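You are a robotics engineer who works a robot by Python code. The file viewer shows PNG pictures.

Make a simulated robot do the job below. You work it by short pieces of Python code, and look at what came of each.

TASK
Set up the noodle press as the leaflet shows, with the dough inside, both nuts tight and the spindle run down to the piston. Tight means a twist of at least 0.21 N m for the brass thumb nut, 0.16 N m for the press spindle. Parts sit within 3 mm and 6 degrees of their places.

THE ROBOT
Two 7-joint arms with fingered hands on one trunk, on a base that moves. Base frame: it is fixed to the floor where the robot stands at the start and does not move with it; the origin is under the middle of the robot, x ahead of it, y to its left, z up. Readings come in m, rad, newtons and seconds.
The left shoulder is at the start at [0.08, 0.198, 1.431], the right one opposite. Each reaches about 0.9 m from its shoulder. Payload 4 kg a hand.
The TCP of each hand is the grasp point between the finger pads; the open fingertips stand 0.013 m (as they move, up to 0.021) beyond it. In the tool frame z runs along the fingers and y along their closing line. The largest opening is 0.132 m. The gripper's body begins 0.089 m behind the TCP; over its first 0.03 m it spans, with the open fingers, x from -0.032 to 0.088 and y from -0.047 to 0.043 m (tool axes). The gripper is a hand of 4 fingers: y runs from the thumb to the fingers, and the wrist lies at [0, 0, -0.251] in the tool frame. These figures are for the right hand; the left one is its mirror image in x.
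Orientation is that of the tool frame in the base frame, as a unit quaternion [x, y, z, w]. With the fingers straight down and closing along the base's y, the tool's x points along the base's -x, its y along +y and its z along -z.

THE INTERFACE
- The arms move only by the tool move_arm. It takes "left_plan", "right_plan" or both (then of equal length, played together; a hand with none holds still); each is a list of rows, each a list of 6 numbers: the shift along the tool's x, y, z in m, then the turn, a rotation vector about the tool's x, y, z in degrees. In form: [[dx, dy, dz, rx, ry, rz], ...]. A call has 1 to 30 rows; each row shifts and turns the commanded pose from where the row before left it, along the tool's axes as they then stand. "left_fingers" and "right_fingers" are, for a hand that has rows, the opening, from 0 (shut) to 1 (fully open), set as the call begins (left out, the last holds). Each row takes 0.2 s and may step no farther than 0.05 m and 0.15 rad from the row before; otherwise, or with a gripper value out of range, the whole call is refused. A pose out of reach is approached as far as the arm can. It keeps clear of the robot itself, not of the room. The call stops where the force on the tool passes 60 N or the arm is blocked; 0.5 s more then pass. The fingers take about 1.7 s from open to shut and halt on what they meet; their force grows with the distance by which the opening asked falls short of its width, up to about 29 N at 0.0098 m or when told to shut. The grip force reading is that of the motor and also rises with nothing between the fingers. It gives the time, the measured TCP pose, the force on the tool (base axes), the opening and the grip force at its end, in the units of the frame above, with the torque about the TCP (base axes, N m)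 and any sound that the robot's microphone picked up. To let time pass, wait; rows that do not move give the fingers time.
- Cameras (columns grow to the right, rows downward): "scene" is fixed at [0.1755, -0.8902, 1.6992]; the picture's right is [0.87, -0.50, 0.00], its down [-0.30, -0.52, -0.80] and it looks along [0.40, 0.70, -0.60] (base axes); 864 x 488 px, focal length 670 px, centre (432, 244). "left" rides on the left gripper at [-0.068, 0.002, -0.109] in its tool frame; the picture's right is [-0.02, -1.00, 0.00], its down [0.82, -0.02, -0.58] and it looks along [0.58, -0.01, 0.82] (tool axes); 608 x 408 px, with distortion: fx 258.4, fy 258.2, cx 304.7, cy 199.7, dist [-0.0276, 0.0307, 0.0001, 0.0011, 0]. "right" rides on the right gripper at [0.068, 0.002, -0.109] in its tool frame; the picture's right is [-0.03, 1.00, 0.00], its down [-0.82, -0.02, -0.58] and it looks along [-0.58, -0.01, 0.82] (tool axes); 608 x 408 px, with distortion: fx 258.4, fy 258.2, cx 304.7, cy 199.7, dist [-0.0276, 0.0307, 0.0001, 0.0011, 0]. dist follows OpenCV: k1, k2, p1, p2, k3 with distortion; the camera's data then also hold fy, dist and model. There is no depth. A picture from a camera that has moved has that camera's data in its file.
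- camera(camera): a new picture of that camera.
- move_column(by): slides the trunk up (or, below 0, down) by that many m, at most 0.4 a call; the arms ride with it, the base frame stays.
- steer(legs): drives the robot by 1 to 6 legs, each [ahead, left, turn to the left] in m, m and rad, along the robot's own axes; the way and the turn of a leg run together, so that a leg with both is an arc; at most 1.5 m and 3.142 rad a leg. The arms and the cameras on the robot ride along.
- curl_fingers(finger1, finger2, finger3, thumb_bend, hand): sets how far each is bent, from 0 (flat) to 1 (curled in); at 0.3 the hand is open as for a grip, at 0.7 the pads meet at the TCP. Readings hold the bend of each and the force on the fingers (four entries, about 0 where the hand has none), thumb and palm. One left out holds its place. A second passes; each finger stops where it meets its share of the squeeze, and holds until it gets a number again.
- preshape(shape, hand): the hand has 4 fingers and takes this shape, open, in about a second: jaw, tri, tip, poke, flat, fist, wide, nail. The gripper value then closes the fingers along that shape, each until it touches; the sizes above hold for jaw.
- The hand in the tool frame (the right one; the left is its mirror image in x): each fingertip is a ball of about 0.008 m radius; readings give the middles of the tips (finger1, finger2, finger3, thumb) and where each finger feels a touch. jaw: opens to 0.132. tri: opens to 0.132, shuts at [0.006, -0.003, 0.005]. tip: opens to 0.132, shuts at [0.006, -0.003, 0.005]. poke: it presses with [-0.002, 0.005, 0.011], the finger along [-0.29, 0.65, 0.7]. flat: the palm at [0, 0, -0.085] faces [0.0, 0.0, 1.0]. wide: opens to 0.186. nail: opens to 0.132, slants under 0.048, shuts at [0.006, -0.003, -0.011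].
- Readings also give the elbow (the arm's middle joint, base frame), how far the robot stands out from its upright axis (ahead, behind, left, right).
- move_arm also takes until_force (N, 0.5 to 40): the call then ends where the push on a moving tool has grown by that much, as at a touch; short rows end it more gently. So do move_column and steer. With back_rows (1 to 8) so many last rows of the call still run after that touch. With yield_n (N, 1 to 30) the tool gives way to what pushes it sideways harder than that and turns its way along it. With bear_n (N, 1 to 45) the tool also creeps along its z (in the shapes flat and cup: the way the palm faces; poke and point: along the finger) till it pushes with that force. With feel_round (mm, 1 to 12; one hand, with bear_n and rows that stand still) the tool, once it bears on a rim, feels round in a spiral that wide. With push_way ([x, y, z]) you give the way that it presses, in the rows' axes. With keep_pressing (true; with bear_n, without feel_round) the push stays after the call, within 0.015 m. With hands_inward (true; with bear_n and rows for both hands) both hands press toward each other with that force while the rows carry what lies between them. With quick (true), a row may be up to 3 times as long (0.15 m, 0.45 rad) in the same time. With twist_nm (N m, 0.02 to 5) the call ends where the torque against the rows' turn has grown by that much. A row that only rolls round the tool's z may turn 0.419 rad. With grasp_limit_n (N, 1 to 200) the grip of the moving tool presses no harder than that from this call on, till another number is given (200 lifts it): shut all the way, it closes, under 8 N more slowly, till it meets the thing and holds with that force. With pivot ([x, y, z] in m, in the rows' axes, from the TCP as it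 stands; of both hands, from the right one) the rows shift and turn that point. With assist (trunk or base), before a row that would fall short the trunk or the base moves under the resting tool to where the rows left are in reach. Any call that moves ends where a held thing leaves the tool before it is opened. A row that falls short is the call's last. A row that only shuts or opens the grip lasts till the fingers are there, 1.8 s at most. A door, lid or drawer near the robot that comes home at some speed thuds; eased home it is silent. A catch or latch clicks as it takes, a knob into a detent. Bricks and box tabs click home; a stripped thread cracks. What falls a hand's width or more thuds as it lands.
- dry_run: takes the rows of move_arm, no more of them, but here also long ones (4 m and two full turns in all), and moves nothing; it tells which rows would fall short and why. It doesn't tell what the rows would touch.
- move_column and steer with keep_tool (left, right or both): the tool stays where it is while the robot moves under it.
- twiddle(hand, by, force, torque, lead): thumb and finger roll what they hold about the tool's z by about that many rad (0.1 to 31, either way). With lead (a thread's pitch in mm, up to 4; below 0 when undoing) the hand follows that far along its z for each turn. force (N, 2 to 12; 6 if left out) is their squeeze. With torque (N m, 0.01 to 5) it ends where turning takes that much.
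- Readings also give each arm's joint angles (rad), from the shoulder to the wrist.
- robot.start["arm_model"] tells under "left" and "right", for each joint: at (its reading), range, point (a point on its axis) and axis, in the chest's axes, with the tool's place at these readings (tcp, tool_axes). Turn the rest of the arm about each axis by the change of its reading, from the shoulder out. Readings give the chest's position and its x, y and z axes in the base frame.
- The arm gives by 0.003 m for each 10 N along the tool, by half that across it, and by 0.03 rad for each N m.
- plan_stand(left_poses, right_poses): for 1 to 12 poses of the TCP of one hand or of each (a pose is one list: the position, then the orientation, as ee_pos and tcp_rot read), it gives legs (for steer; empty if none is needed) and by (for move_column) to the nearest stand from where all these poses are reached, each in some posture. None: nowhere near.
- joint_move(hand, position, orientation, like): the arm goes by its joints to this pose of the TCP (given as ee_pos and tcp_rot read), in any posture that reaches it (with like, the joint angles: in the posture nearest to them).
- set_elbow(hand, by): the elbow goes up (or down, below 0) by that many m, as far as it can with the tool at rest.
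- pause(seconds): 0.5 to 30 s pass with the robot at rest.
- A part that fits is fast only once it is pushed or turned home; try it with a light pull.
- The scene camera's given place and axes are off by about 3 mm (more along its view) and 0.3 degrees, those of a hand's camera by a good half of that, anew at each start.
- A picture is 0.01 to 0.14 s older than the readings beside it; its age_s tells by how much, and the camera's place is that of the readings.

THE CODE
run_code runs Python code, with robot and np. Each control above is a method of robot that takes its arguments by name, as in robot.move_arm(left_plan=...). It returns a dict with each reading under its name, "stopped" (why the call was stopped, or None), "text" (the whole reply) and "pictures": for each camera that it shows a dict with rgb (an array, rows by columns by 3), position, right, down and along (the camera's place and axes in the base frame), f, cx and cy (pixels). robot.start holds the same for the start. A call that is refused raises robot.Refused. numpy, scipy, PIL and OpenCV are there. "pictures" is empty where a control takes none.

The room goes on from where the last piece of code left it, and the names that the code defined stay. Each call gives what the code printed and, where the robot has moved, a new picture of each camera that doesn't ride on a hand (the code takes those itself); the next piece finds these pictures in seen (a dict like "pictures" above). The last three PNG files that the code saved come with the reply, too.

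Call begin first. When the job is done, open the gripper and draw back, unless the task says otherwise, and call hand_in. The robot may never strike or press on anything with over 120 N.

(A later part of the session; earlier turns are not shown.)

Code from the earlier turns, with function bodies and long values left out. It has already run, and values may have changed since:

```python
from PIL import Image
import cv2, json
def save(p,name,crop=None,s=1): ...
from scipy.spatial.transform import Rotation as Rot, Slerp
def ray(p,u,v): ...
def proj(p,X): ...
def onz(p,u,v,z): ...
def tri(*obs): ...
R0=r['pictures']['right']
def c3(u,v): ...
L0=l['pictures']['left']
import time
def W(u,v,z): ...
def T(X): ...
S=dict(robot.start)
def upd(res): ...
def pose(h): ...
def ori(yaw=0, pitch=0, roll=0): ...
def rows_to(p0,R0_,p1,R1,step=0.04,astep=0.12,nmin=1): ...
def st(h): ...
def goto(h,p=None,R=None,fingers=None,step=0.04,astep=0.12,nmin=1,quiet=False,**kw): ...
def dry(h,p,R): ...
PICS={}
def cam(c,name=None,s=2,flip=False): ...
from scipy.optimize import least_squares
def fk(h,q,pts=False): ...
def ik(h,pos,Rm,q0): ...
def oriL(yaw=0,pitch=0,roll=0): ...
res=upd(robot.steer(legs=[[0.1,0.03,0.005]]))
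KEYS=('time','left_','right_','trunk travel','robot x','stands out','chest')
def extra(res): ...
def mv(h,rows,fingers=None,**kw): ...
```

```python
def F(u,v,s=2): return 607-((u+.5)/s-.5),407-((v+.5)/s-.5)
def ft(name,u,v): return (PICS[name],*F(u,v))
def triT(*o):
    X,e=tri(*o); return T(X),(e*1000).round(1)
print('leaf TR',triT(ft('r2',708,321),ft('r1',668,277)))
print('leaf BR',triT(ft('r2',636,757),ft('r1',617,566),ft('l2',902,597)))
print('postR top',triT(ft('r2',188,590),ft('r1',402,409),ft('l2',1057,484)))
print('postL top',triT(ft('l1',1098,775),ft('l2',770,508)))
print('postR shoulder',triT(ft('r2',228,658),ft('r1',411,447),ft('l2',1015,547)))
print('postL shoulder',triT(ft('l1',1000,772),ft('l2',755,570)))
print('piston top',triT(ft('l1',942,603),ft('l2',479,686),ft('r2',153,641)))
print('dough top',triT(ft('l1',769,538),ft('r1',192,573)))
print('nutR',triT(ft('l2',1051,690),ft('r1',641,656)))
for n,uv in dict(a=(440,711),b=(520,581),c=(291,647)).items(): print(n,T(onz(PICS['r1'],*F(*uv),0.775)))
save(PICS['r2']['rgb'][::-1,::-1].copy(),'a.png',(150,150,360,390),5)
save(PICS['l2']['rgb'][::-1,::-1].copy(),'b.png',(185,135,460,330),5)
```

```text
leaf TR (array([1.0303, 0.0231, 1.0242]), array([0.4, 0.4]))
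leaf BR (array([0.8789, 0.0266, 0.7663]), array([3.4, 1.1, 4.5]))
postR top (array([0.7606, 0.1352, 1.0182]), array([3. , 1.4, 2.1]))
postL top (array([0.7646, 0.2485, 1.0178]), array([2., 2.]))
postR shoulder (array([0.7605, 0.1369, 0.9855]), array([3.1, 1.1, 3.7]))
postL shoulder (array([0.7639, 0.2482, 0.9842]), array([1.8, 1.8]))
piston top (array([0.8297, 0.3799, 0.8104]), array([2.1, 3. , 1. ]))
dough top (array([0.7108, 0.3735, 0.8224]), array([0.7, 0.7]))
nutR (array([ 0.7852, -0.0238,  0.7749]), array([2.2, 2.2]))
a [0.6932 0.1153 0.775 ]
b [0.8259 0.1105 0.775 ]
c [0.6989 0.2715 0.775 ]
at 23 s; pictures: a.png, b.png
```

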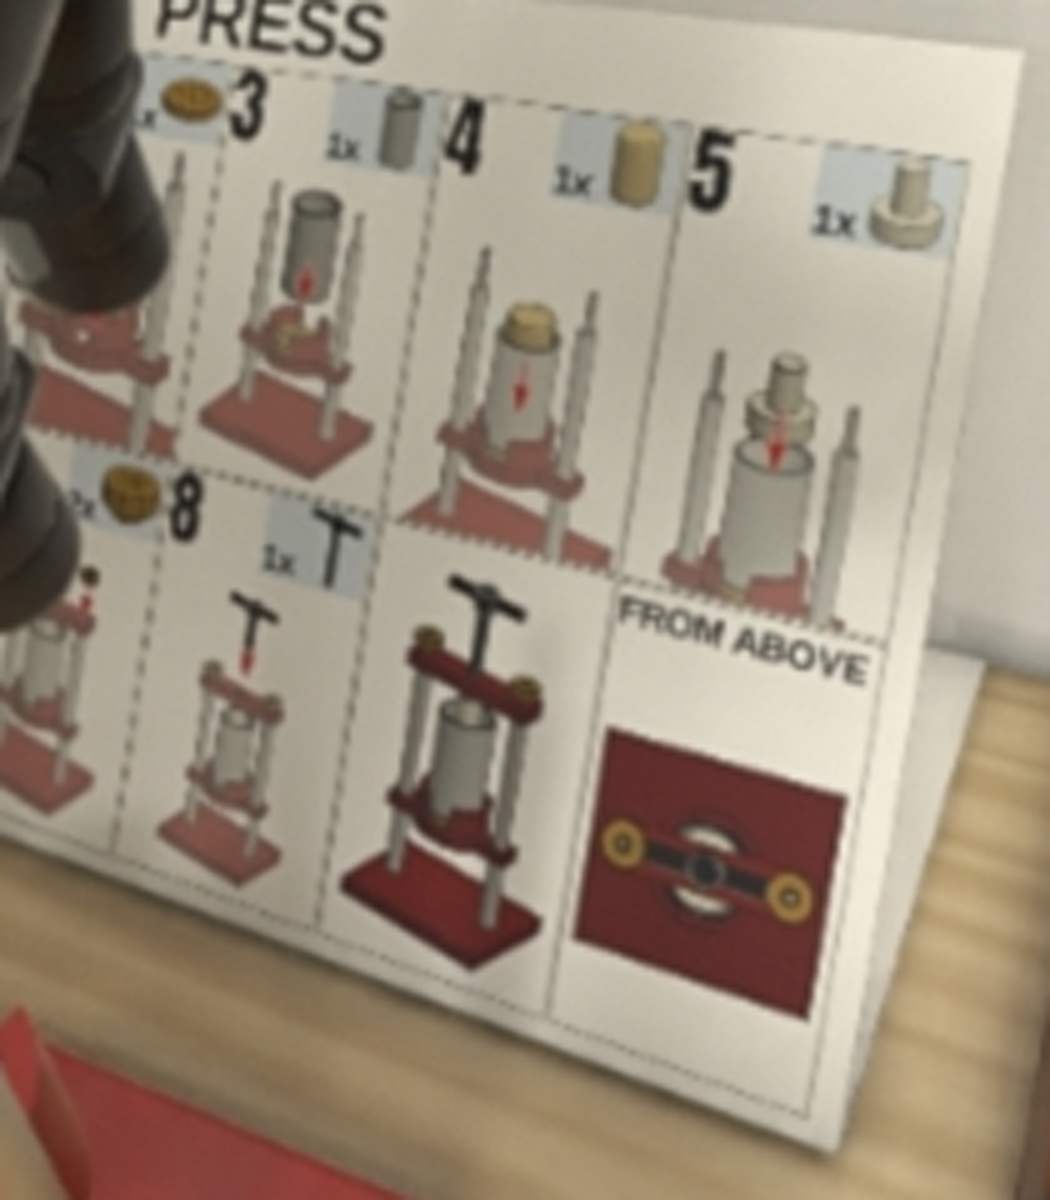

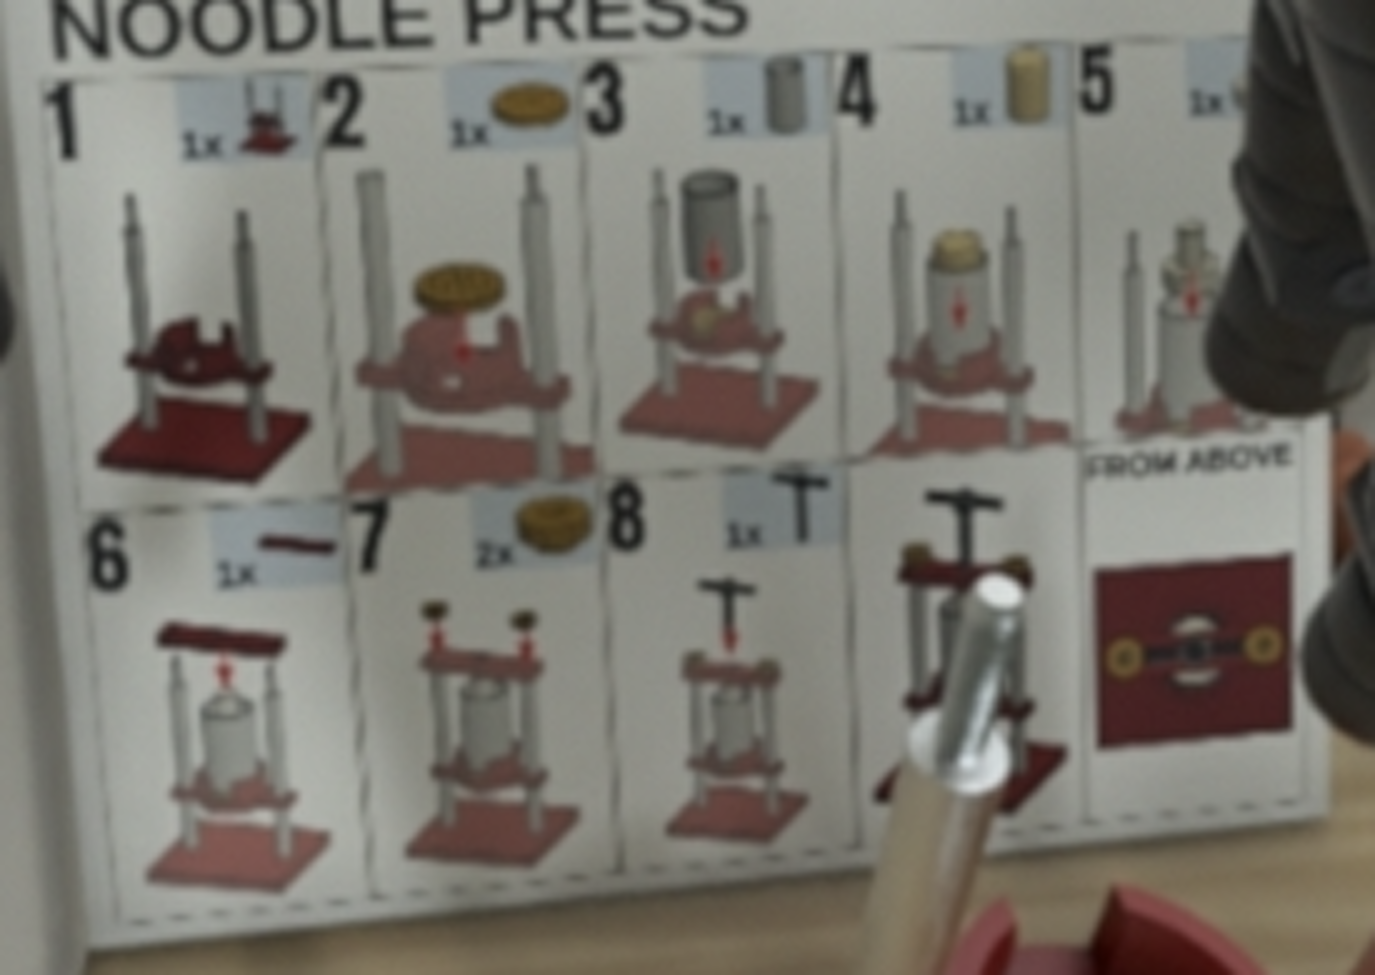

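```python
goto('left',W(0.74,0.30,1.08),oriL(-10,0)); cam('left','l3',flip=True)
goto('left',W(0.68,0.30,1.07),oriL(-35,5)); cam('left','l4',flip=True)
goto('right',W(0.76,-0.04,1.07),ori(45,0)); cam('right','r3',flip=True)
```

```text
left t=24.2 T [0.7392 0.299  1.0794] zax [ 0.0024  0.0015 -1.    ] yaw 169.8 F [-0.5 -0.4 -1. ] M [-0.019  0.005  0.02 ] gap 0.1317 grip 0.0 stop None
left t=25.5 T [0.6788 0.3008 1.0694] zax [ 0.0783 -0.055  -0.9954] yaw 145.0 F [ 1.4 -0.2 -0.4] M [ 0.015 -0.024  0.01 ] gap 0.1317 grip 0.0 stop None
right t=27.0 T [ 0.7601 -0.0397  1.0703] zax [-0.0016  0.0058 -1.    ] yaw 45.3 F [ 0.3 -1.2 -0.4] M [-0.002 -0.01  -0.03 ] gap 0.1318 grip 0.1 stop None
at 27 s; pictures: scene, l3.png, l4.png, r3.png
```

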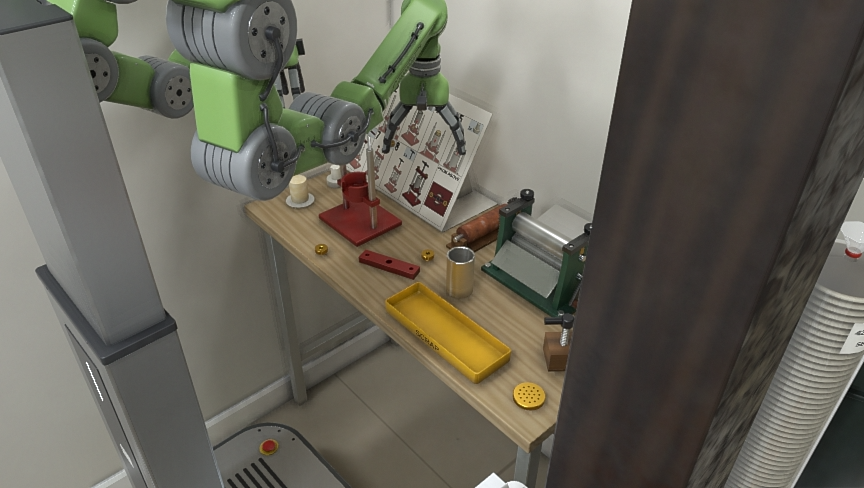

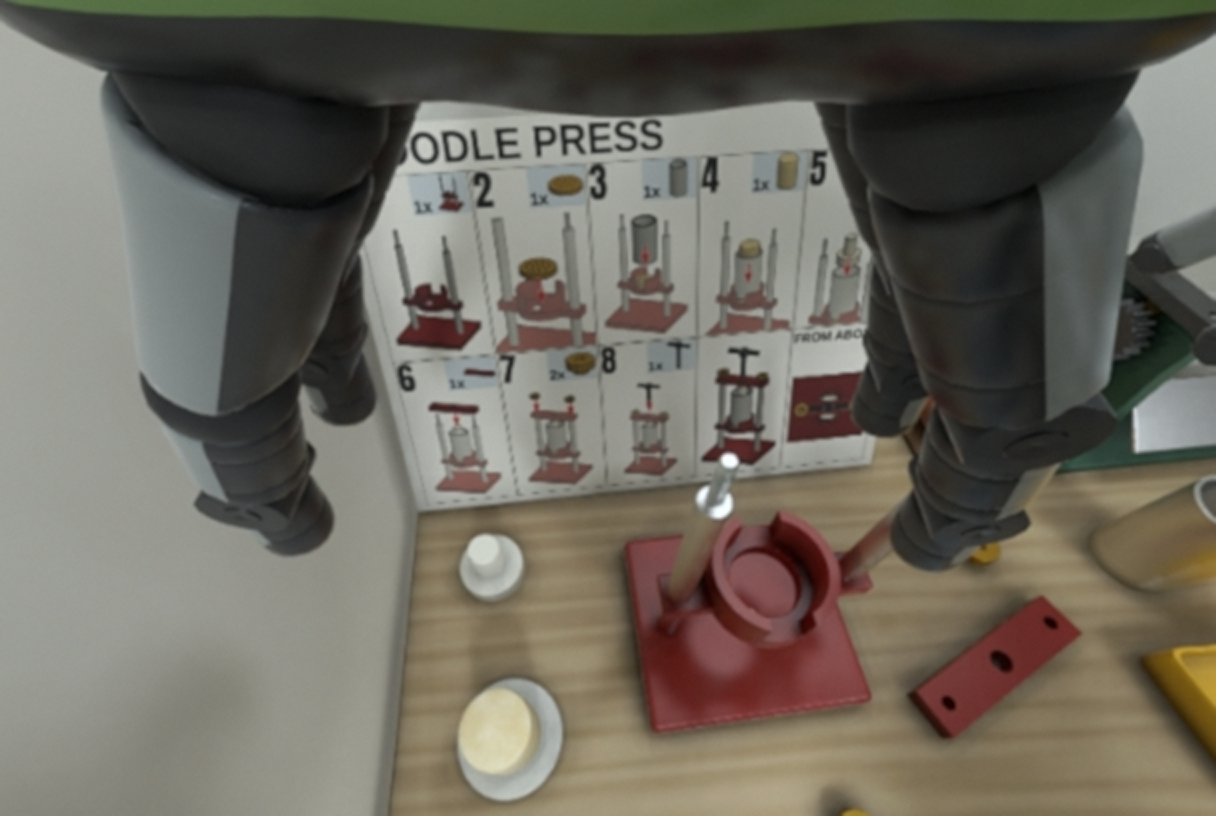

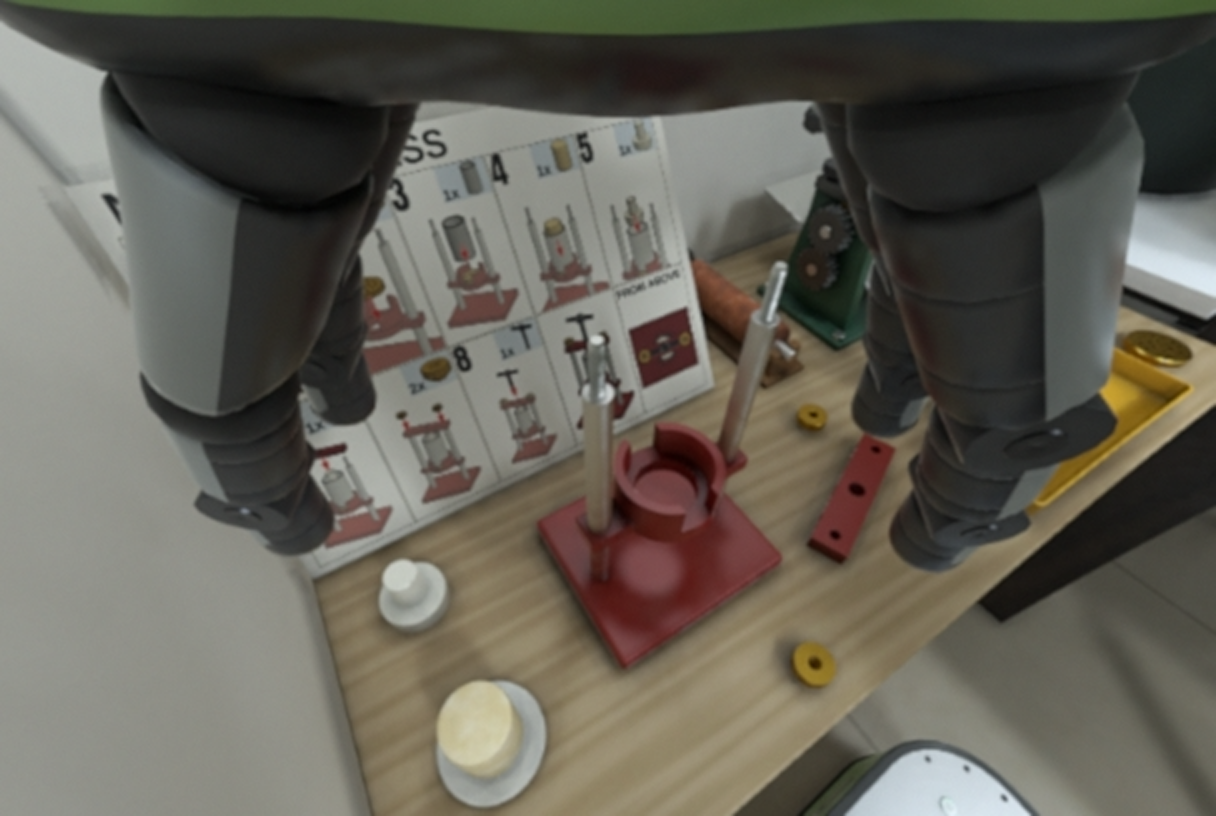

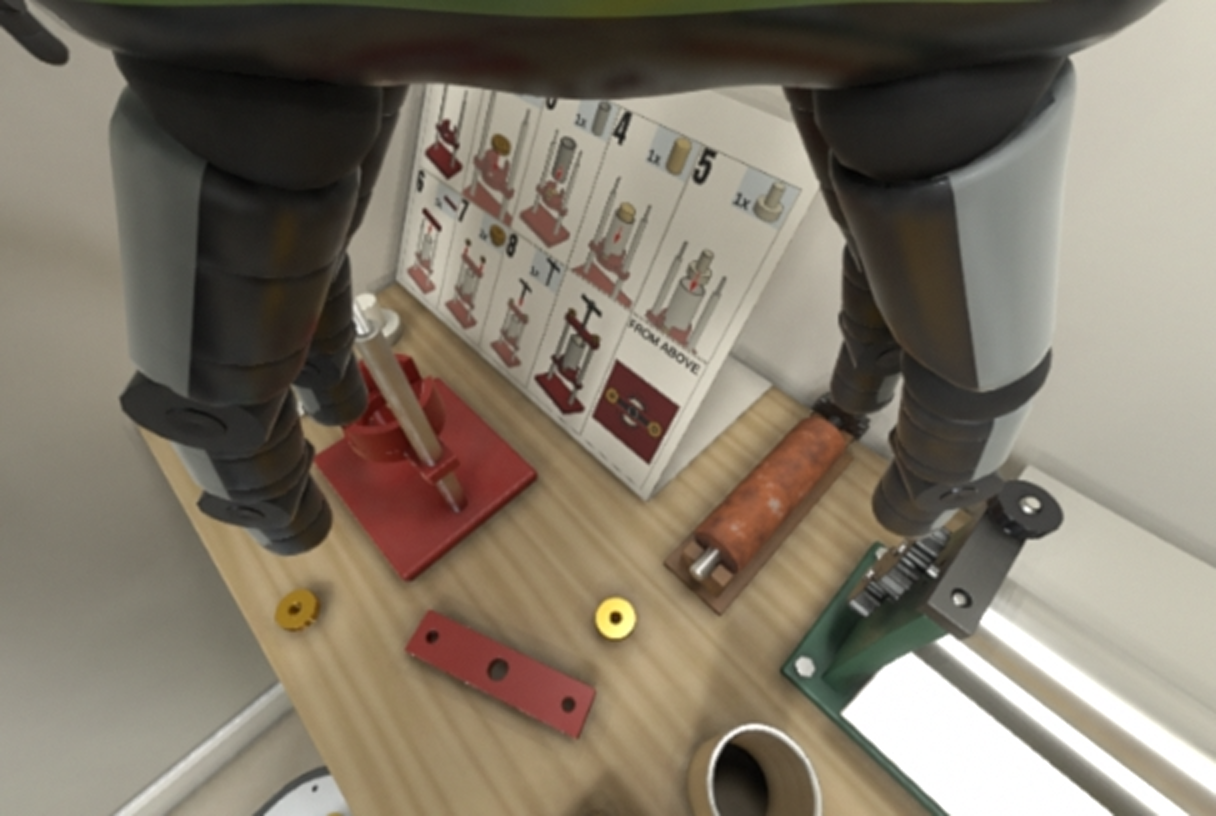

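```python
goto('left',W(0.62,0.26,1.03),oriL(-5,15)); cam('left','l5',flip=True)
goto('right',W(0.68,-0.02,1.02),ori(55,10)); cam('right','r4',flip=True)
goto('right',W(0.68,-0.12,1.0),ori(0,0)); cam('right','r5',flip=True)
goto('right',W(0.66,-0.36,1.0),ori(-15,0)); cam('right','r6',flip=True)
```

```text
>> ['stops so far: 1', "stopped in row 4 (left hand): the arm was blocked (arm near the robot's body); the commanded pose is now the measured one"]
left t=28.5 T [0.6604 0.288  1.0551] zax [ 0.1414 -0.0491 -0.9887] yaw 155.2 F [ 0.2 -0.8 -0.3] M [ 0.01  -0.002 -0.02 ] gap 0.1317 grip 0.1 stop stopped in row 4 (left hand): the arm was blocked (arm near the robot's body); the commanded pose is now the measured one
  >> ['stops so far: 1']
right t=30.2 T [ 0.677  -0.0186  1.0246] zax [ 0.1046  0.1399 -0.9846] yaw 55.1 F [-0.5 -0.2  0.2] M [ 0.017 -0.014  0.   ] gap 0.1318 grip 0.0 stop None
  >> ['stops so far: 1']
right t=32.4 T [ 0.6803 -0.1213  0.9975] zax [-0.0092  0.0071 -0.9999] yaw -0.1 F [0.2 0.3 0.4] M [ 0.03  -0.048  0.   ] gap 0.1318 grip 0.0 stop None
  >> ['stops so far: 1']
right t=34.4 T [ 0.6589 -0.3609  1.002 ] zax [ 0.0073 -0.0039 -1.    ] yaw -14.9 F [-0.8 -0.8 -0.4] M [-0.003  0.032  0.03 ] gap 0.1318 grip 0.1 stop None
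at 34 s; pictures: scene, r4.png, r5.png, r6.png
```

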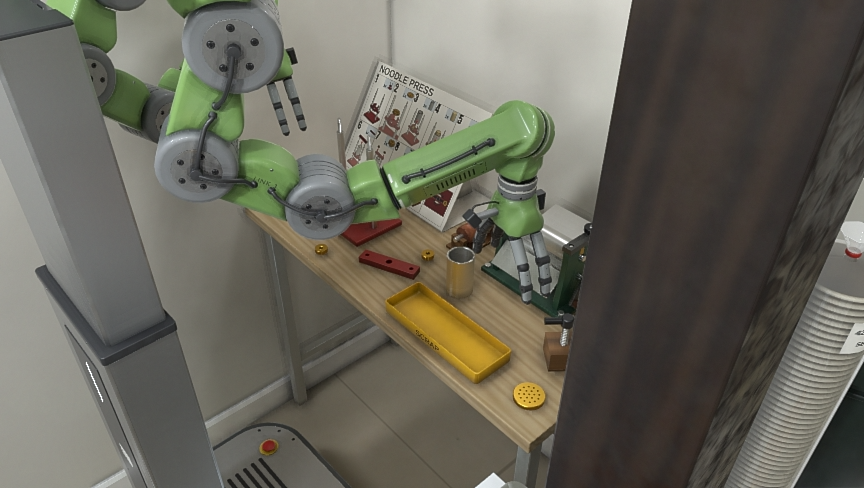

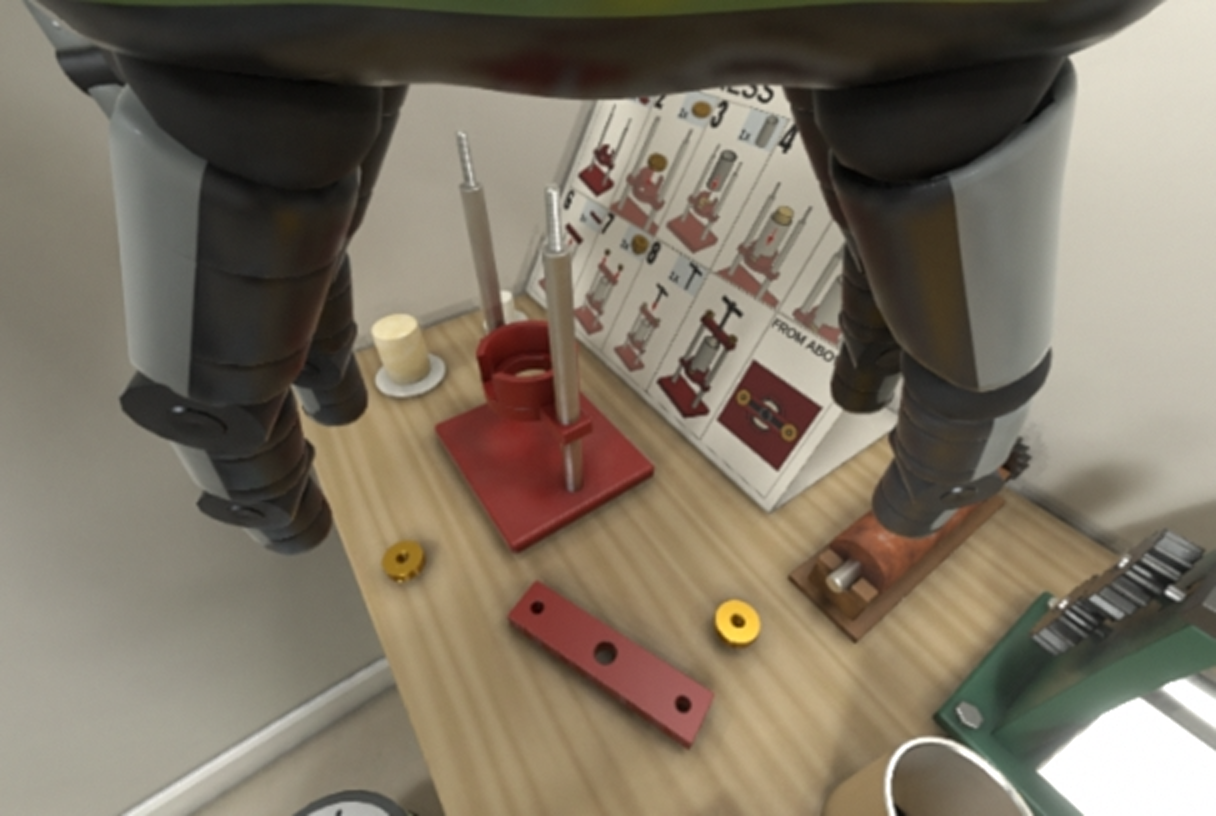

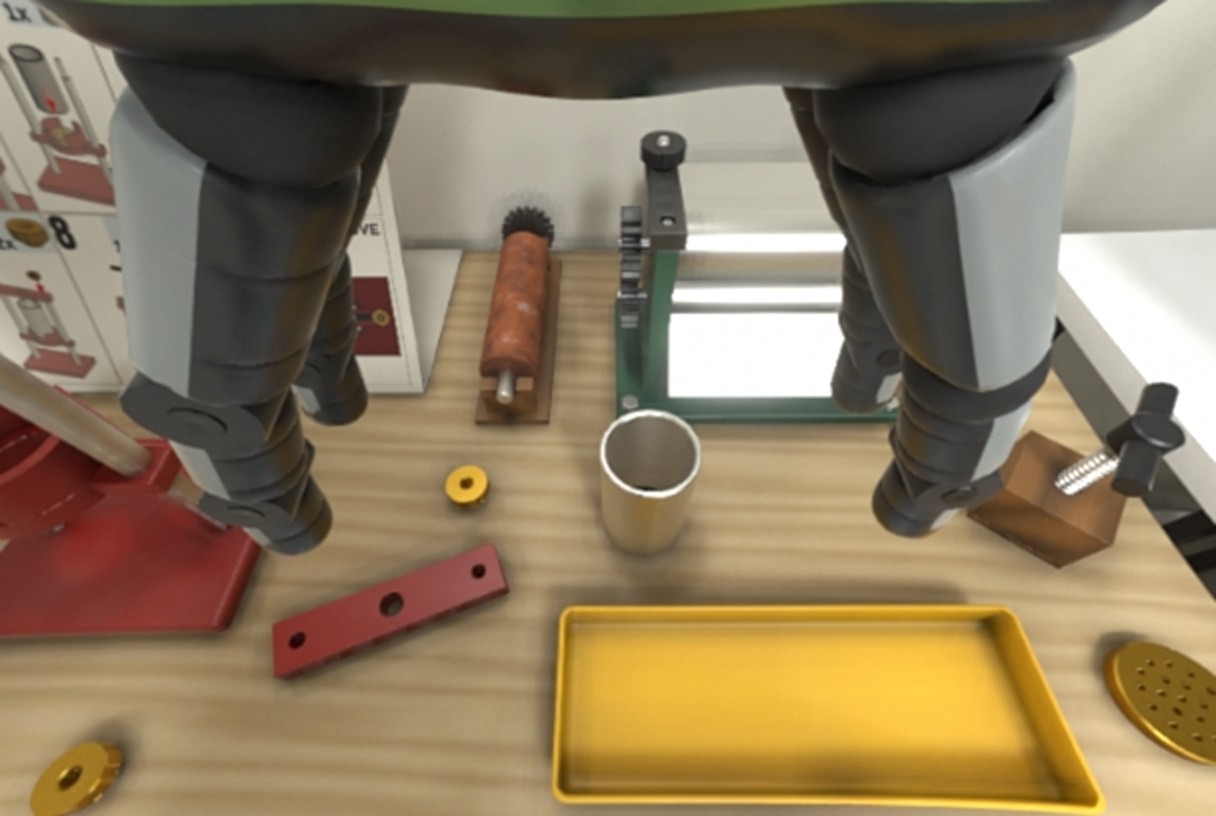

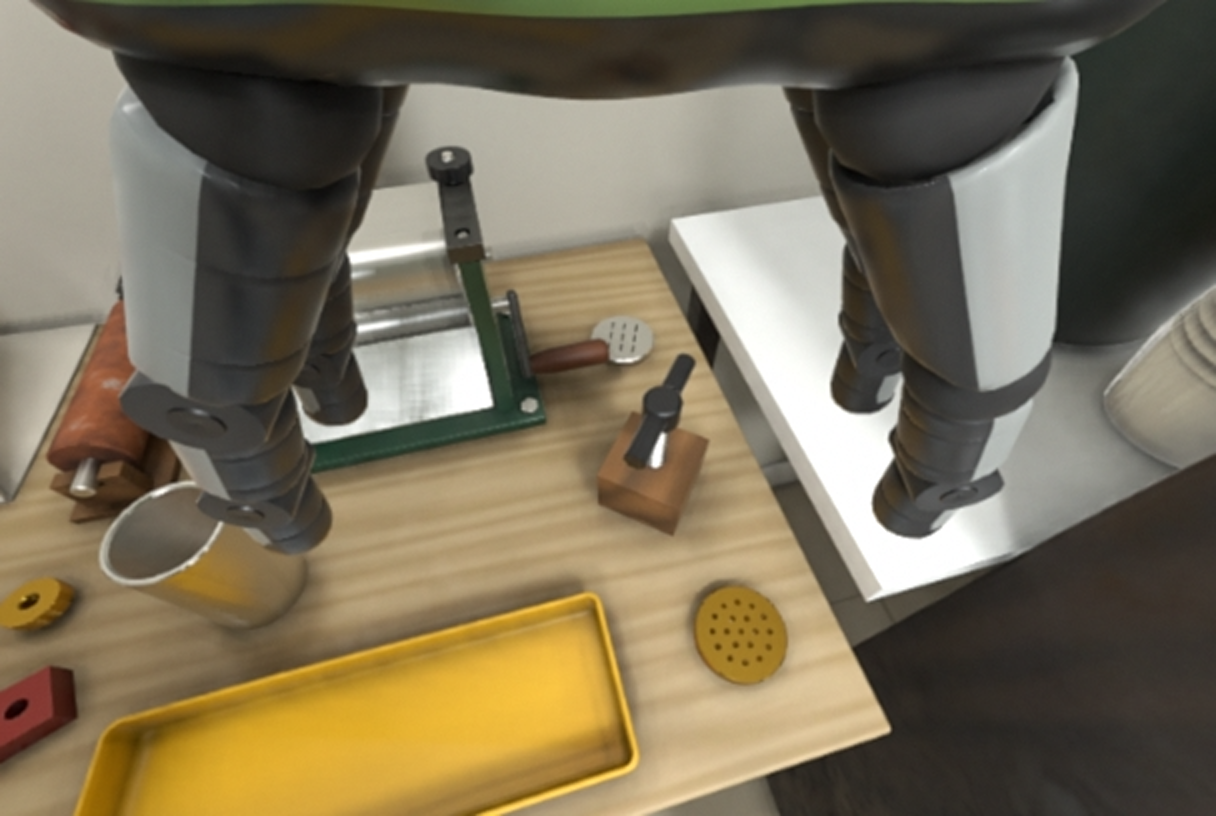

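```python
def mv(h,rows,fingers=None,**kw):
    a={h+'_plan':rows}
    if fingers is not None: a[h+'_fingers']=float(fingers)
    res=upd(robot.move_arm(**a,**kw))
    e=[x for x in extra(res) if 'joints allow' not in x and 'stops so far' not in x]
    if e: print('  >>',e)
    return res
print(S['left_joint angles'],S['left_elbow'],T(S['left_elbow']))
PICS['l0']=L0;PICS['r0']=R0
def mask_for():
    m=np.full((816,1216),255,np.uint8)
    cv2.fillPoly(m,[np.array([[0,0],[1216,0],[1216,60],[1160,110],[1130,440],[1040,560],[950,590],[870,560],[820,400],[770,125],[430,125],[390,420],[350,560],[270,575],[180,520],[105,410],[90,90],[0,40]])],0)
    return m[::-1,::-1].copy()
MASK=mask_for()
sift=cv2.SIFT_create(contrastThreshold=0.02)
FE={}
def feats(n):
    g=cv2.cvtColor(PICS[n]['rgb'],cv2.COLOR_RGB2GRAY); g=cv2.resize(g,None,fx=2,fy=2,interpolation=cv2.INTER_CUBIC)
    k,d=sift.detectAndCompute(g,MASK)
    uv=np.array([kk.pt for kk in k]); uv=(uv-0.25+.5)/2-.5
    FE[n]=(uv,d)
def nrm(p,uv):
    K=np.array([[p['f'],0,p['cx']],[0,p.get('fy',p['f']),p['cy']],[0,0,1.]])
    x=cv2.undistortPointsIter(np.array(uv,float).reshape(-1,1,2),K,np.array(p.get('dist',np.zeros(5)),float),None,None,(3,50,1e-9)).reshape(-1,2)
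    return np.c_[x,np.ones(len(x))]
def camR(p):
    M=np.array([p['right'],p['down'],p['along']]).T; U,_,V=np.linalg.svd(M); return U@V
names=[n for n in PICS if n not in('l0',)]
for n in names: feats(n)
bf=cv2.BFMatcher()
PAIRS=[]
def match(a,b):
    m=bf.knnMatch(FE[a][1],FE[b][1],k=2); g=[x[0] for x in m if x[0].distance<0.75*x[1].distance]
    if len(g)<5: return
    A=nrm(PICS[a],FE[a][0][[x.queryIdx for x in g]]);B=nrm(PICS[b],FE[b][0][[x.trainIdx for x in g]])
    ra=A@camR(PICS[a]).T; rb=B@camR(PICS[b]).T; t=PICS[b]['position']-PICS[a]['position']
    nn=np.cross(t,ra); nn/=np.linalg.norm(nn,axis=1)[:,None]
    e=(nn*rb).sum(1)/np.linalg.norm(rb,axis=1)*258
    ok=abs(e)<12
    if ok.sum()>=8:
        PAIRS.append((a,b,A[ok],B[ok])); print(a,b,len(g),ok.sum(),np.median(e[ok]).round(1),np.median(abs(e[ok]-np.median(e[ok]))).round(1),end=' | ')
for i,a in enumerate(names):
    for b in names[i+1:]: match(a,b)
```

```text
[0.248, -0.665, 1.26, 1.541, 1.222, -2.679, -1.077] [0.2909, 0.3094, 1.1709] [0.3551 0.2329 1.1709]
r1 l2 184 162 1.3 0.3 | r1 r2 187 147 0.4 0.3 | r1 l3 161 129 1.0 0.4 | r1 l4 194 148 1.6 0.3 | r1 r3 185 156 0.3 0.3 | r1 l5 230 200 1.4 0.4 | r1 r4 217 182 0.4 0.3 | r1 r5 81 50 0.9 0.4 | r1 r6 30 12 -0.4 0.1 | r1 r0 33 15 0.1 0.7 | l1 l2 27 9 2.1 0.4 | l1 l3 24 13 2.7 0.7 | l2 r2 182 154 2.2 0.5 | l2 l3 425 356 -0.4 0.2 | l2 l4 308 247 -0.1 0.4 | l2 r3 126 87 1.7 0.4 | l2 l5 323 248 0.5 0.2 | l2 r4 201 155 1.8 0.4 | l2 r5 38 24 2.1 0.5 | l2 r0 22 10 -2.0 4.5 | r2 l3 192 151 1.9 0.5 | r2 l4 211 155 2.0 0.4 | r2 r3 314 250 -0.2 0.2 | r2 l5 235 187 2.1 0.5 | r2 r4 271 178 -0.3 0.2 | r2 r5 99 35 0.6 0.5 | l3 l4 288 214 -1.3 0.2 | l3 r3 107 89 1.1 0.9 | l3 l5 321 261 0.1 0.2 | l3 r4 145 107 1.3 0.4 | l3 r5 28 12 2.2 3.2 | l4 r3 150 129 1.7 0.5 | l4 l5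 365 330 1.3 0.2 | l4 r4 150 114 1.9 0.4 | l4 r5 60 25 2.3 0.4 | l4 r0 29 9 1.1 0.2 | r3 l5 156 121 2.0 0.4 | r3 r4 323 264 -0.2 0.2 | r3 r5 130 59 0.3 0.6 | r3 r0 57 19 0.2 0.1 | l5 r4 171 124 1.9 0.5 | l5 r5 61 29 1.8 0.4 | l5 r0 26 14 0.5 0.2 | r4 r5 85 52 0.9 0.4 | r4 r0 42 13 0.7 0.3 | r5 r6 24 10 1.4 1.6 | r5 r0 49 30 0.4 0.1 |
at 34 s; pictures: none, as the robot has not moved
```

```python
CAL={'l':np.zeros(6),'r':np.zeros(6)}
def cpose(p,d):
    R=camR(p); return np.array(p['position'])+R@d[:3], R@Rot.from_rotvec(d[3:]).as_matrix()
def calib(names,sp=0.0002,sr=0.0004):
    idx={n:i for i,n in enumerate(names)}
    def res(x):
        D={'l':x[:6],'r':x[6:12]}; E=x[12:].reshape(-1,6)
        P={n:cpose(PICS[n],D[n[0]]+E[idx[n]]) for n in names}
        out=[]
        for a,b,A,B in PAIRS:
            ta,Ra=P[a];tb,Rb=P[b]; t=tb-ta
            tx=np.array([[0,-t[2],t[1]],[t[2],0,-t[0]],[-t[1],t[0],0]])
            Em=Rb.T@tx@Ra; l1=A@Em.T; l2=B@Em
            e=(l1*B).sum(1)/np.sqrt((l1[:,:2]**2).sum(1)+(l2[:,:2]**2).sum(1))*258/0.35
            e=np.sign(e)*np.sqrt(2*np.log1p(e*e/2))*0.5
            out.append(e)
        w=np.array([.002]*3+[.004]*3)
        out+= [D['l']/w,D['r']/w,(E/np.array([sp]*3+[sr]*3)).ravel()]
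        return np.concatenate(out)
    x0=np.r_[CAL['l'],CAL['r'],np.zeros(6*len(names))]
    s=least_squares(res,x0,x_scale=1e-3)
    cov=np.linalg.inv(s.jac.T@s.jac)
    print('l',s.x[:6]*1000,'\nr',s.x[6:12]*1000,'\nsd',np.sqrt(np.diag(cov))[:12]*1000,'med',np.median(abs(s.fun)))
    print((s.x[12:].reshape(-1,6)*1000).round(2))
    CAL['l']=s.x[:6];CAL['r']=s.x[6:12]
t0=time.time();calib(names);print(time.time()-t0)
```

```text
l [ 2.1897  2.3071  2.6958  1.1852  0.5417 -2.5791] 
r [ 0.4724 -2.6656 -0.5323 -1.9394 -0.3029  0.1374] 
sd [0.6062 0.6277 0.53   1.1092 1.2095 0.832  0.508  0.5747 0.4788 0.8951 0.8591 0.6821] med 0.23107048902241048
[[ 0.02  0.22  0.01 -0.62  0.05  0.44]
 [-0.09 -0.01 -0.05  0.05 -0.18 -0.05]
 [-0.19 -0.15 -0.2   0.68 -0.44  0.56]
 [-0.04  0.01  0.01 -0.   -0.02 -0.07]
 [ 0.18  0.01  0.08  0.06  0.34  0.11]
 [-0.55  0.27  0.14 -0.82 -0.77  0.42]
 [-0.04  0.09 -0.29 -0.33 -0.01  0.02]
 [ 0.67 -0.09  0.07  0.03  1.06 -1.06]
 [ 0.08 -0.06  0.11  0.38  0.3  -0.36]
 [-0.01 -0.41  0.12  0.71 -0.27 -0.17]
 [ 0.02  0.1   0.01 -0.11  0.01  0.07]
 [-0.02  0.02  0.01 -0.05 -0.08  0.07]]
8.614434480667114
at 34 s; pictures: none, as the robot has not moved
```

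```python
def fix(p,c):
    if c=='s': return p
    t,R=cpose(p,CAL[c]); q=dict(p); q['position']=t;q['right'],q['down'],q['along']=R.T; return q
def P(n): return fix(PICS[n],n[0])
def ft(name,u,v): return (P(name),*F(u,v))
def circ(c,r,n=(0,0,1),N=72):
    n=np.array(n,float);n/=np.linalg.norm(n); a=np.cross(n,[1,0,0] if abs(n[0])<.9 else [0,1,0]);a/=np.linalg.norm(a);b=np.cross(n,a)
    t=np.linspace(0,2*np.pi,N); return np.array(c)+r*(np.outer(np.cos(t),a)+np.outer(np.sin(t),b))
def view(p,curves=(),crop=None,s=4,flip=True,gamma=1.0,grid=False):
    # crop in flipped 1x pixel coords; returns image
    a=p['rgb'][::-1,::-1] if flip else p['rgb']; H,Wd=a.shape[:2]
    if crop is None: crop=(0,0,Wd,H)
    crop=(max(0,int(crop[0])),max(0,int(crop[1])),min(Wd,int(crop[2])),min(H,int(crop[3])))
    a=cv2.resize(np.ascontiguousarray(a[crop[1]:crop[3],crop[0]:crop[2]]),None,fx=s,fy=s,interpolation=cv2.INTER_CUBIC)
    if gamma!=1: a=(255*(a/255.)**gamma).astype(np.uint8)
    cols=[(0,255,0),(0,255,255),(255,0,255),(255,255,0),(80,140,255),(255,255,255)]
    for i,c in enumerate(curves):
        uv=proj(p,c)
        if flip: uv=np.array([Wd-1,H-1])-uv
        uv=(uv-crop[:2]+.5)*s-.5
        if len(uv)<3:
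            for x in uv: cv2.drawMarker(a,tuple(int(round(k)) for k in x),cols[i%6],cv2.MARKER_CROSS,9,1)
        else:
            for x in uv: cv2.circle(a,tuple(int(round(k*16)) for k in x),14,cols[i%6],-1,cv2.LINE_AA,4)
    return a
def around(p,X,w=40,h=None,flip=True):
    uv=proj(p,X)[0]; H,Wd=p['rgb'].shape[:2]
    if flip: uv=np.array([Wd-1,H-1])-uv
    h=h or w
    x=int(np.clip(uv[0],w,Wd-w));y=int(np.clip(uv[1],h,H-h))
    return (x-w,y-h,x+w,y+h)
def tips(h):
    p,R=pose(h); return p+R.apply(np.array(S[h+'_fingertips']))
def tipcirc(h,p): return [circ(t,0.008,t-p['position'],36) for t in tips(h)]
def out(name,imgs,cols=None):
    cols=cols or len(imgs); H=max(i.shape[0] for i in imgs);Wd=max(i.shape[1] for i in imgs)
    rows=-(-len(imgs)//cols); a=np.zeros((rows*H,cols*Wd,3),np.uint8)
    for k,i in enumerate(imgs): a[k//cols*H:k//cols*H+i.shape[0],k%cols*Wd:k%cols*Wd+i.shape[1]]=i
    Image.fromarray(a).save(name+'.png')
ims=[]
for h,n in(('left','l5'),('right','r6')):
    p=P(n)
    for t in tips(h): ims.append(view(p,tipcirc(h,p)[:]+[],around(p,t,30),5,gamma=0.6))
out('a',ims,4)
```

```text
at 34 s; pictures: a.png
```

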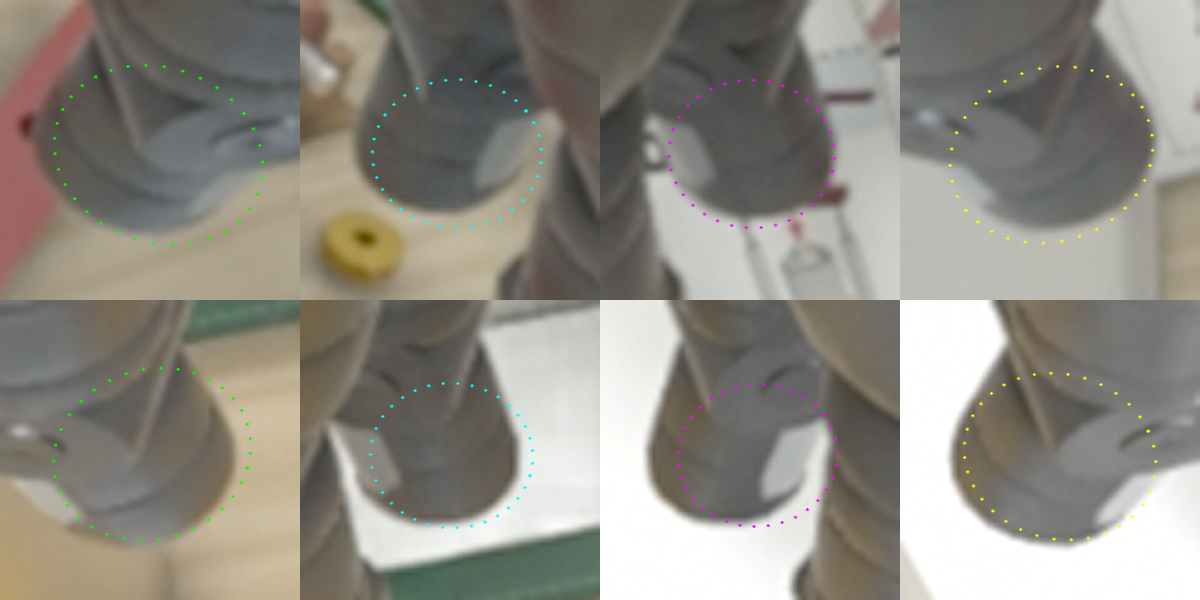

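```python
Z=[0,0,0,0,0,0]
def fing(h,f,n=1,**kw):
    res=mv(h,[Z]*n,f,**kw); return res
def shape(h,s): return upd(robot.preshape(shape=s,hand=h))
ims=[]
for shp in['tip','nail','tri']:
    shape('right',shp)
    for f in [0.6,0.4,0.2,0.05]:
        fing('right',f); print(shp,f,S['right_finger_gap'],S['right_fingertips'],S['right_bend'])
        if f in(0.4,0.05):
            p=fix(cam('right'),'r'); ims.append(view(p,tipcirc('right',p),None,1,gamma=0.7))
out('a',ims,2)
```

```text
tip 0.6 0.0765 [[0.0181, 0.0472, 0.005], [-0.0182, 0.0465, 0.0055], [-0.0182, -0.0459, 0.0055], [0.0175, -0.0468, 0.0048]] [0.46, 0.46, 0.46, 0.47]
tip 0.4 0.052 [[0.0177, 0.0336, 0.0048], [-0.0182, 0.0339, 0.0047], [-0.0174, -0.0347, 0.0041], [0.0178, -0.0338, 0.0045]] [0.54, 0.54, 0.54, 0.54]
tip 0.2 0.0262 [[0.0184, 0.0179, 0.0041], [-0.0176, 0.0181, 0.0042], [-0.0186, -0.018, 0.0037], [0.0186, -0.0183, 0.0038]] [0.65, 0.65, 0.65, 0.62]
tip 0.05 0.0068 [[0.0182, 0.0111, 0.0053], [-0.0179, 0.0108, 0.0053], [-0.0177, -0.0106, 0.005], [0.0181, -0.0106, 0.0052]] [0.68, 0.68, 0.68, 0.68]
nail 0.6 0.0788 [[0.0179, 0.0476, 0.0045], [-0.0181, 0.0473, 0.005], [-0.0188, -0.047, 0.0048], [0.0178, -0.0483, 0.0044]] [0.46, 0.46, 0.46, 0.47]
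nail 0.4 0.052 [[0.0178, 0.0326, -0.0081], [-0.0179, 0.0331, -0.008], [-0.018, -0.0336, -0.0087], [0.0181, -0.0345, -0.0077]] [0.57, 0.57, 0.57, 0.4]
nail 0.2 0.0246 [[0.0179, 0.019, -0.0107], [-0.0184, 0.019, -0.0112], [-0.0182, -0.0188, -0.0106], [0.0177, -0.0196, -0.0107]] [0.69, 0.69, 0.69, 0.52]
nail 0.05 0.0054 [[0.0182, 0.0091, -0.0114], [-0.0177, 0.0089, -0.0121], [-0.0175, -0.0093, -0.0126], [0.0181, -0.0113, -0.0108]] [0.74, 0.74, 0.74, 0.59]
tri 0.6 0.0771 [[0.0185, 0.047, 0.0055], [-0.0178, 0.0469, 0.0051], [-0.0182, -0.047, 0.0047], [0.0174, -0.0469, 0.0052]] [0.46, 0.46, 0.46, 0.47]
tri 0.4 0.0517 [[0.0183, 0.0342, 0.0047], [-0.0177, 0.0341, 0.0048], [-0.0176, -0.0341, 0.0054], [0.0182, -0.0336, 0.0064]] [0.54, 0.55, 0.55, 0.55]
tri 0.2 0.0266 [[0.018, 0.0205, 0.0055], [-0.0177, 0.0194, 0.0048], [-0.018, -0.0199, 0.0041], [0.0175, -0.0217, 0.0053]] [0.63, 0.63, 0.63, 0.62]
tri 0.05 0.0062 [[0.0178, 0.0067, 0.0036], [-0.0183, 0.008, 0.0031], [-0.0181, -0.0077, 0.0023], [0.0184, -0.0078, 0.0035]] [0.71, 0.71, 0.71, 0.69]
at 54 s; pictures: scene, a.png
```

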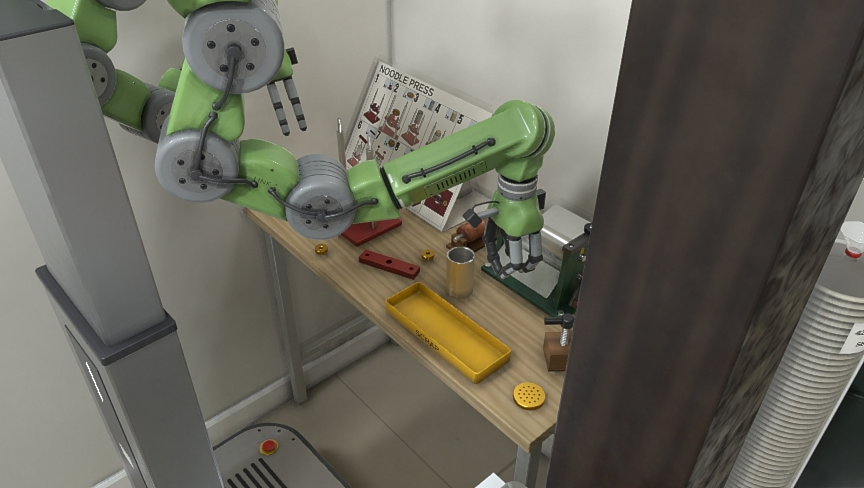

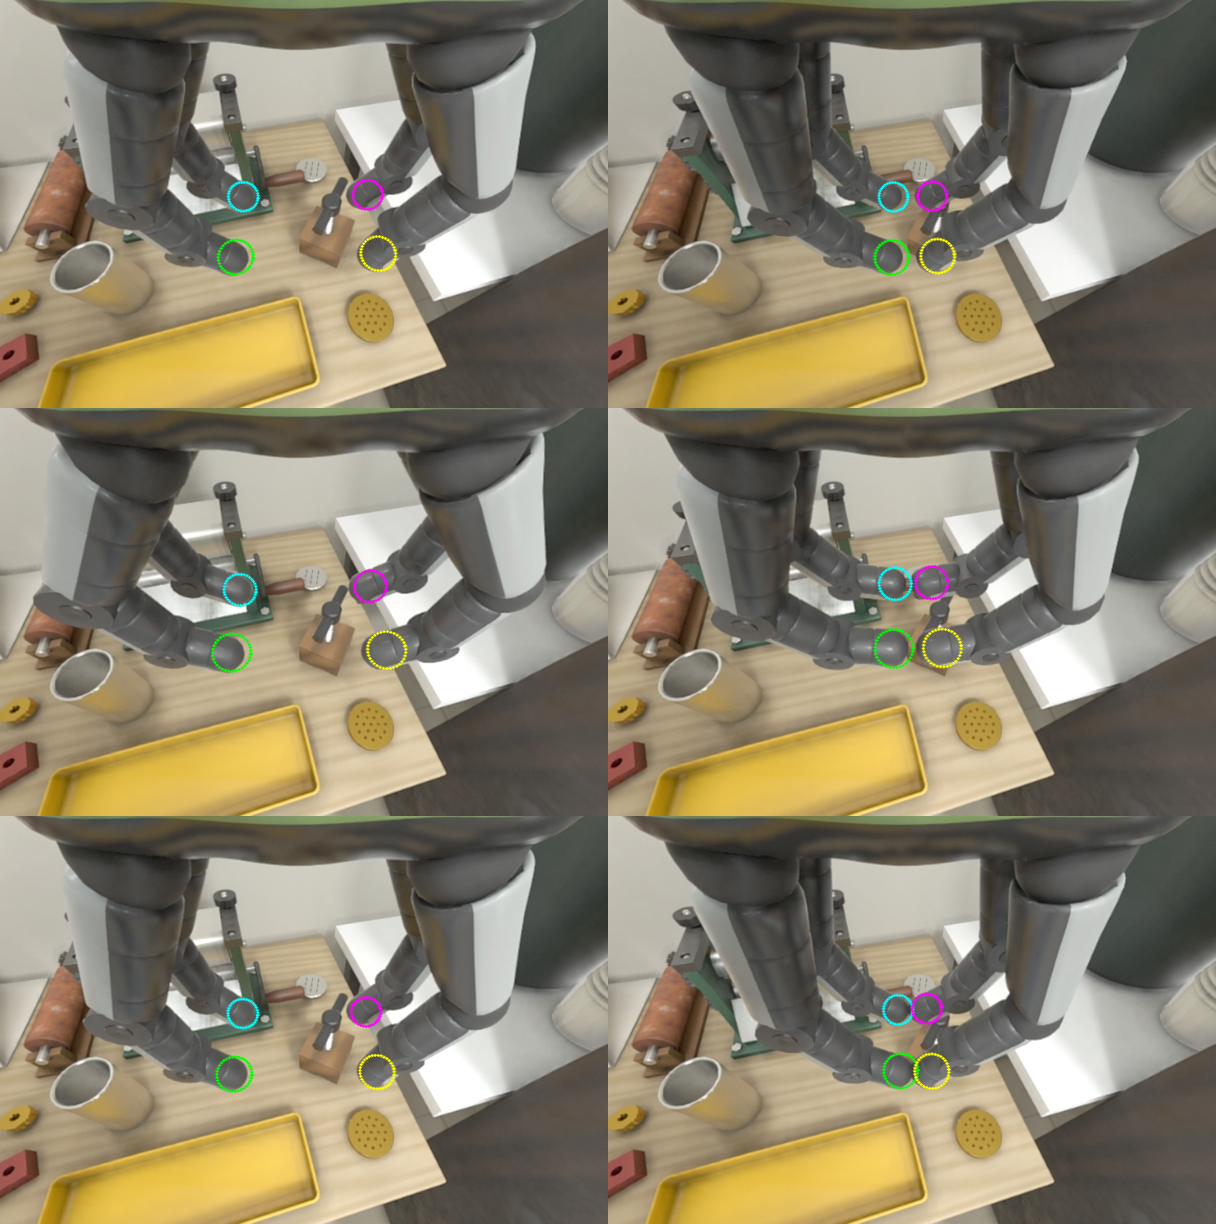

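```python
shape('right','jaw')
def safe(h,p,R,**kw):
    t=dry(h,p,R)
    if not t.startswith('every row'):
        print('NOT MOVED:',t.split('\n')[0]); return None
    return goto(h,p,R,**kw)
new=[]
for i,(pp,yw,pt) in enumerate([((0.70,-0.20,0.96),0,-10),((0.70,-0.16,0.96),50,0),((0.70,-0.14,0.96),100,0),((0.72,-0.14,0.98),150,0),((0.70,-0.14,0.96),60,-10),((0.70,-0.10,0.96),-40,0),((0.70,-0.10,0.96),-90,0)]):
    if safe('right',W(*pp),ori(yw,pt),astep=0.14):
        n='r%d'%(10+i); PICS[n]=cam('right'); new.append(n)
out('a',[view(PICS[n],s=1) for n in new],2)
```

```text
right t=56.3 T [ 0.7006 -0.1983  0.9592] zax [-0.177  -0.0028 -0.9842] yaw -0.3 F [ 0.5 -0.  -0.1] M [-0.046  0.021 -0.02 ] gap 0.1318 grip 0.1 stop None
right t=58.2 T [ 0.7015 -0.16    0.9627] zax [ 0.      0.0063 -1.    ] yaw 49.9 F [-0.8 -0.4 -0.4] M [-0.017  0.014 -0.02 ] gap 0.1318 grip 0.1 stop None
right t=60.7 T [ 0.6975 -0.141   0.9581] zax [-0.0029 -0.0027 -1.    ] yaw 100.1 F [ 0.7 -1.2  0.2] M [-0.019  0.005 -0.01 ] gap 0.1318 grip 0.0 stop None
right t=62.6 T [ 0.7198 -0.1396  0.9789] zax [ 0.0037 -0.0015 -1.    ] yaw 150.3 F [-0.2 -0.4  0. ] M [ 0.015 -0.024  0.02 ] gap 0.1318 grip 0.2 stop None
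right t=65.4 T [ 0.7033 -0.1398  0.9614] zax [-0.0874 -0.1501 -0.9848] yaw 59.8 F [ 0.4 -1.  -0.4] M [-0.012 -0.007 -0.01 ] gap 0.1318 grip 0.0 stop None
right t=68.4 T [ 0.6995 -0.0998  0.9594] zax [ 0.  0. -1.] yaw -40.3 F [-1.6 -0.2  0.6] M [ 0.03  -0.048  0.   ] gap 0.1318 grip 0.1 stop None
right t=70.8 T [ 0.6988 -0.1005  0.9594] zax [-0.0084  0.001  -1.    ] yaw -89.9 F [0.4 1.2 0.5] M [ 0.007 -0.012  0.   ] gap 0.1318 grip 0.1 stop None
at 71 s; pictures: scene, a.png
```

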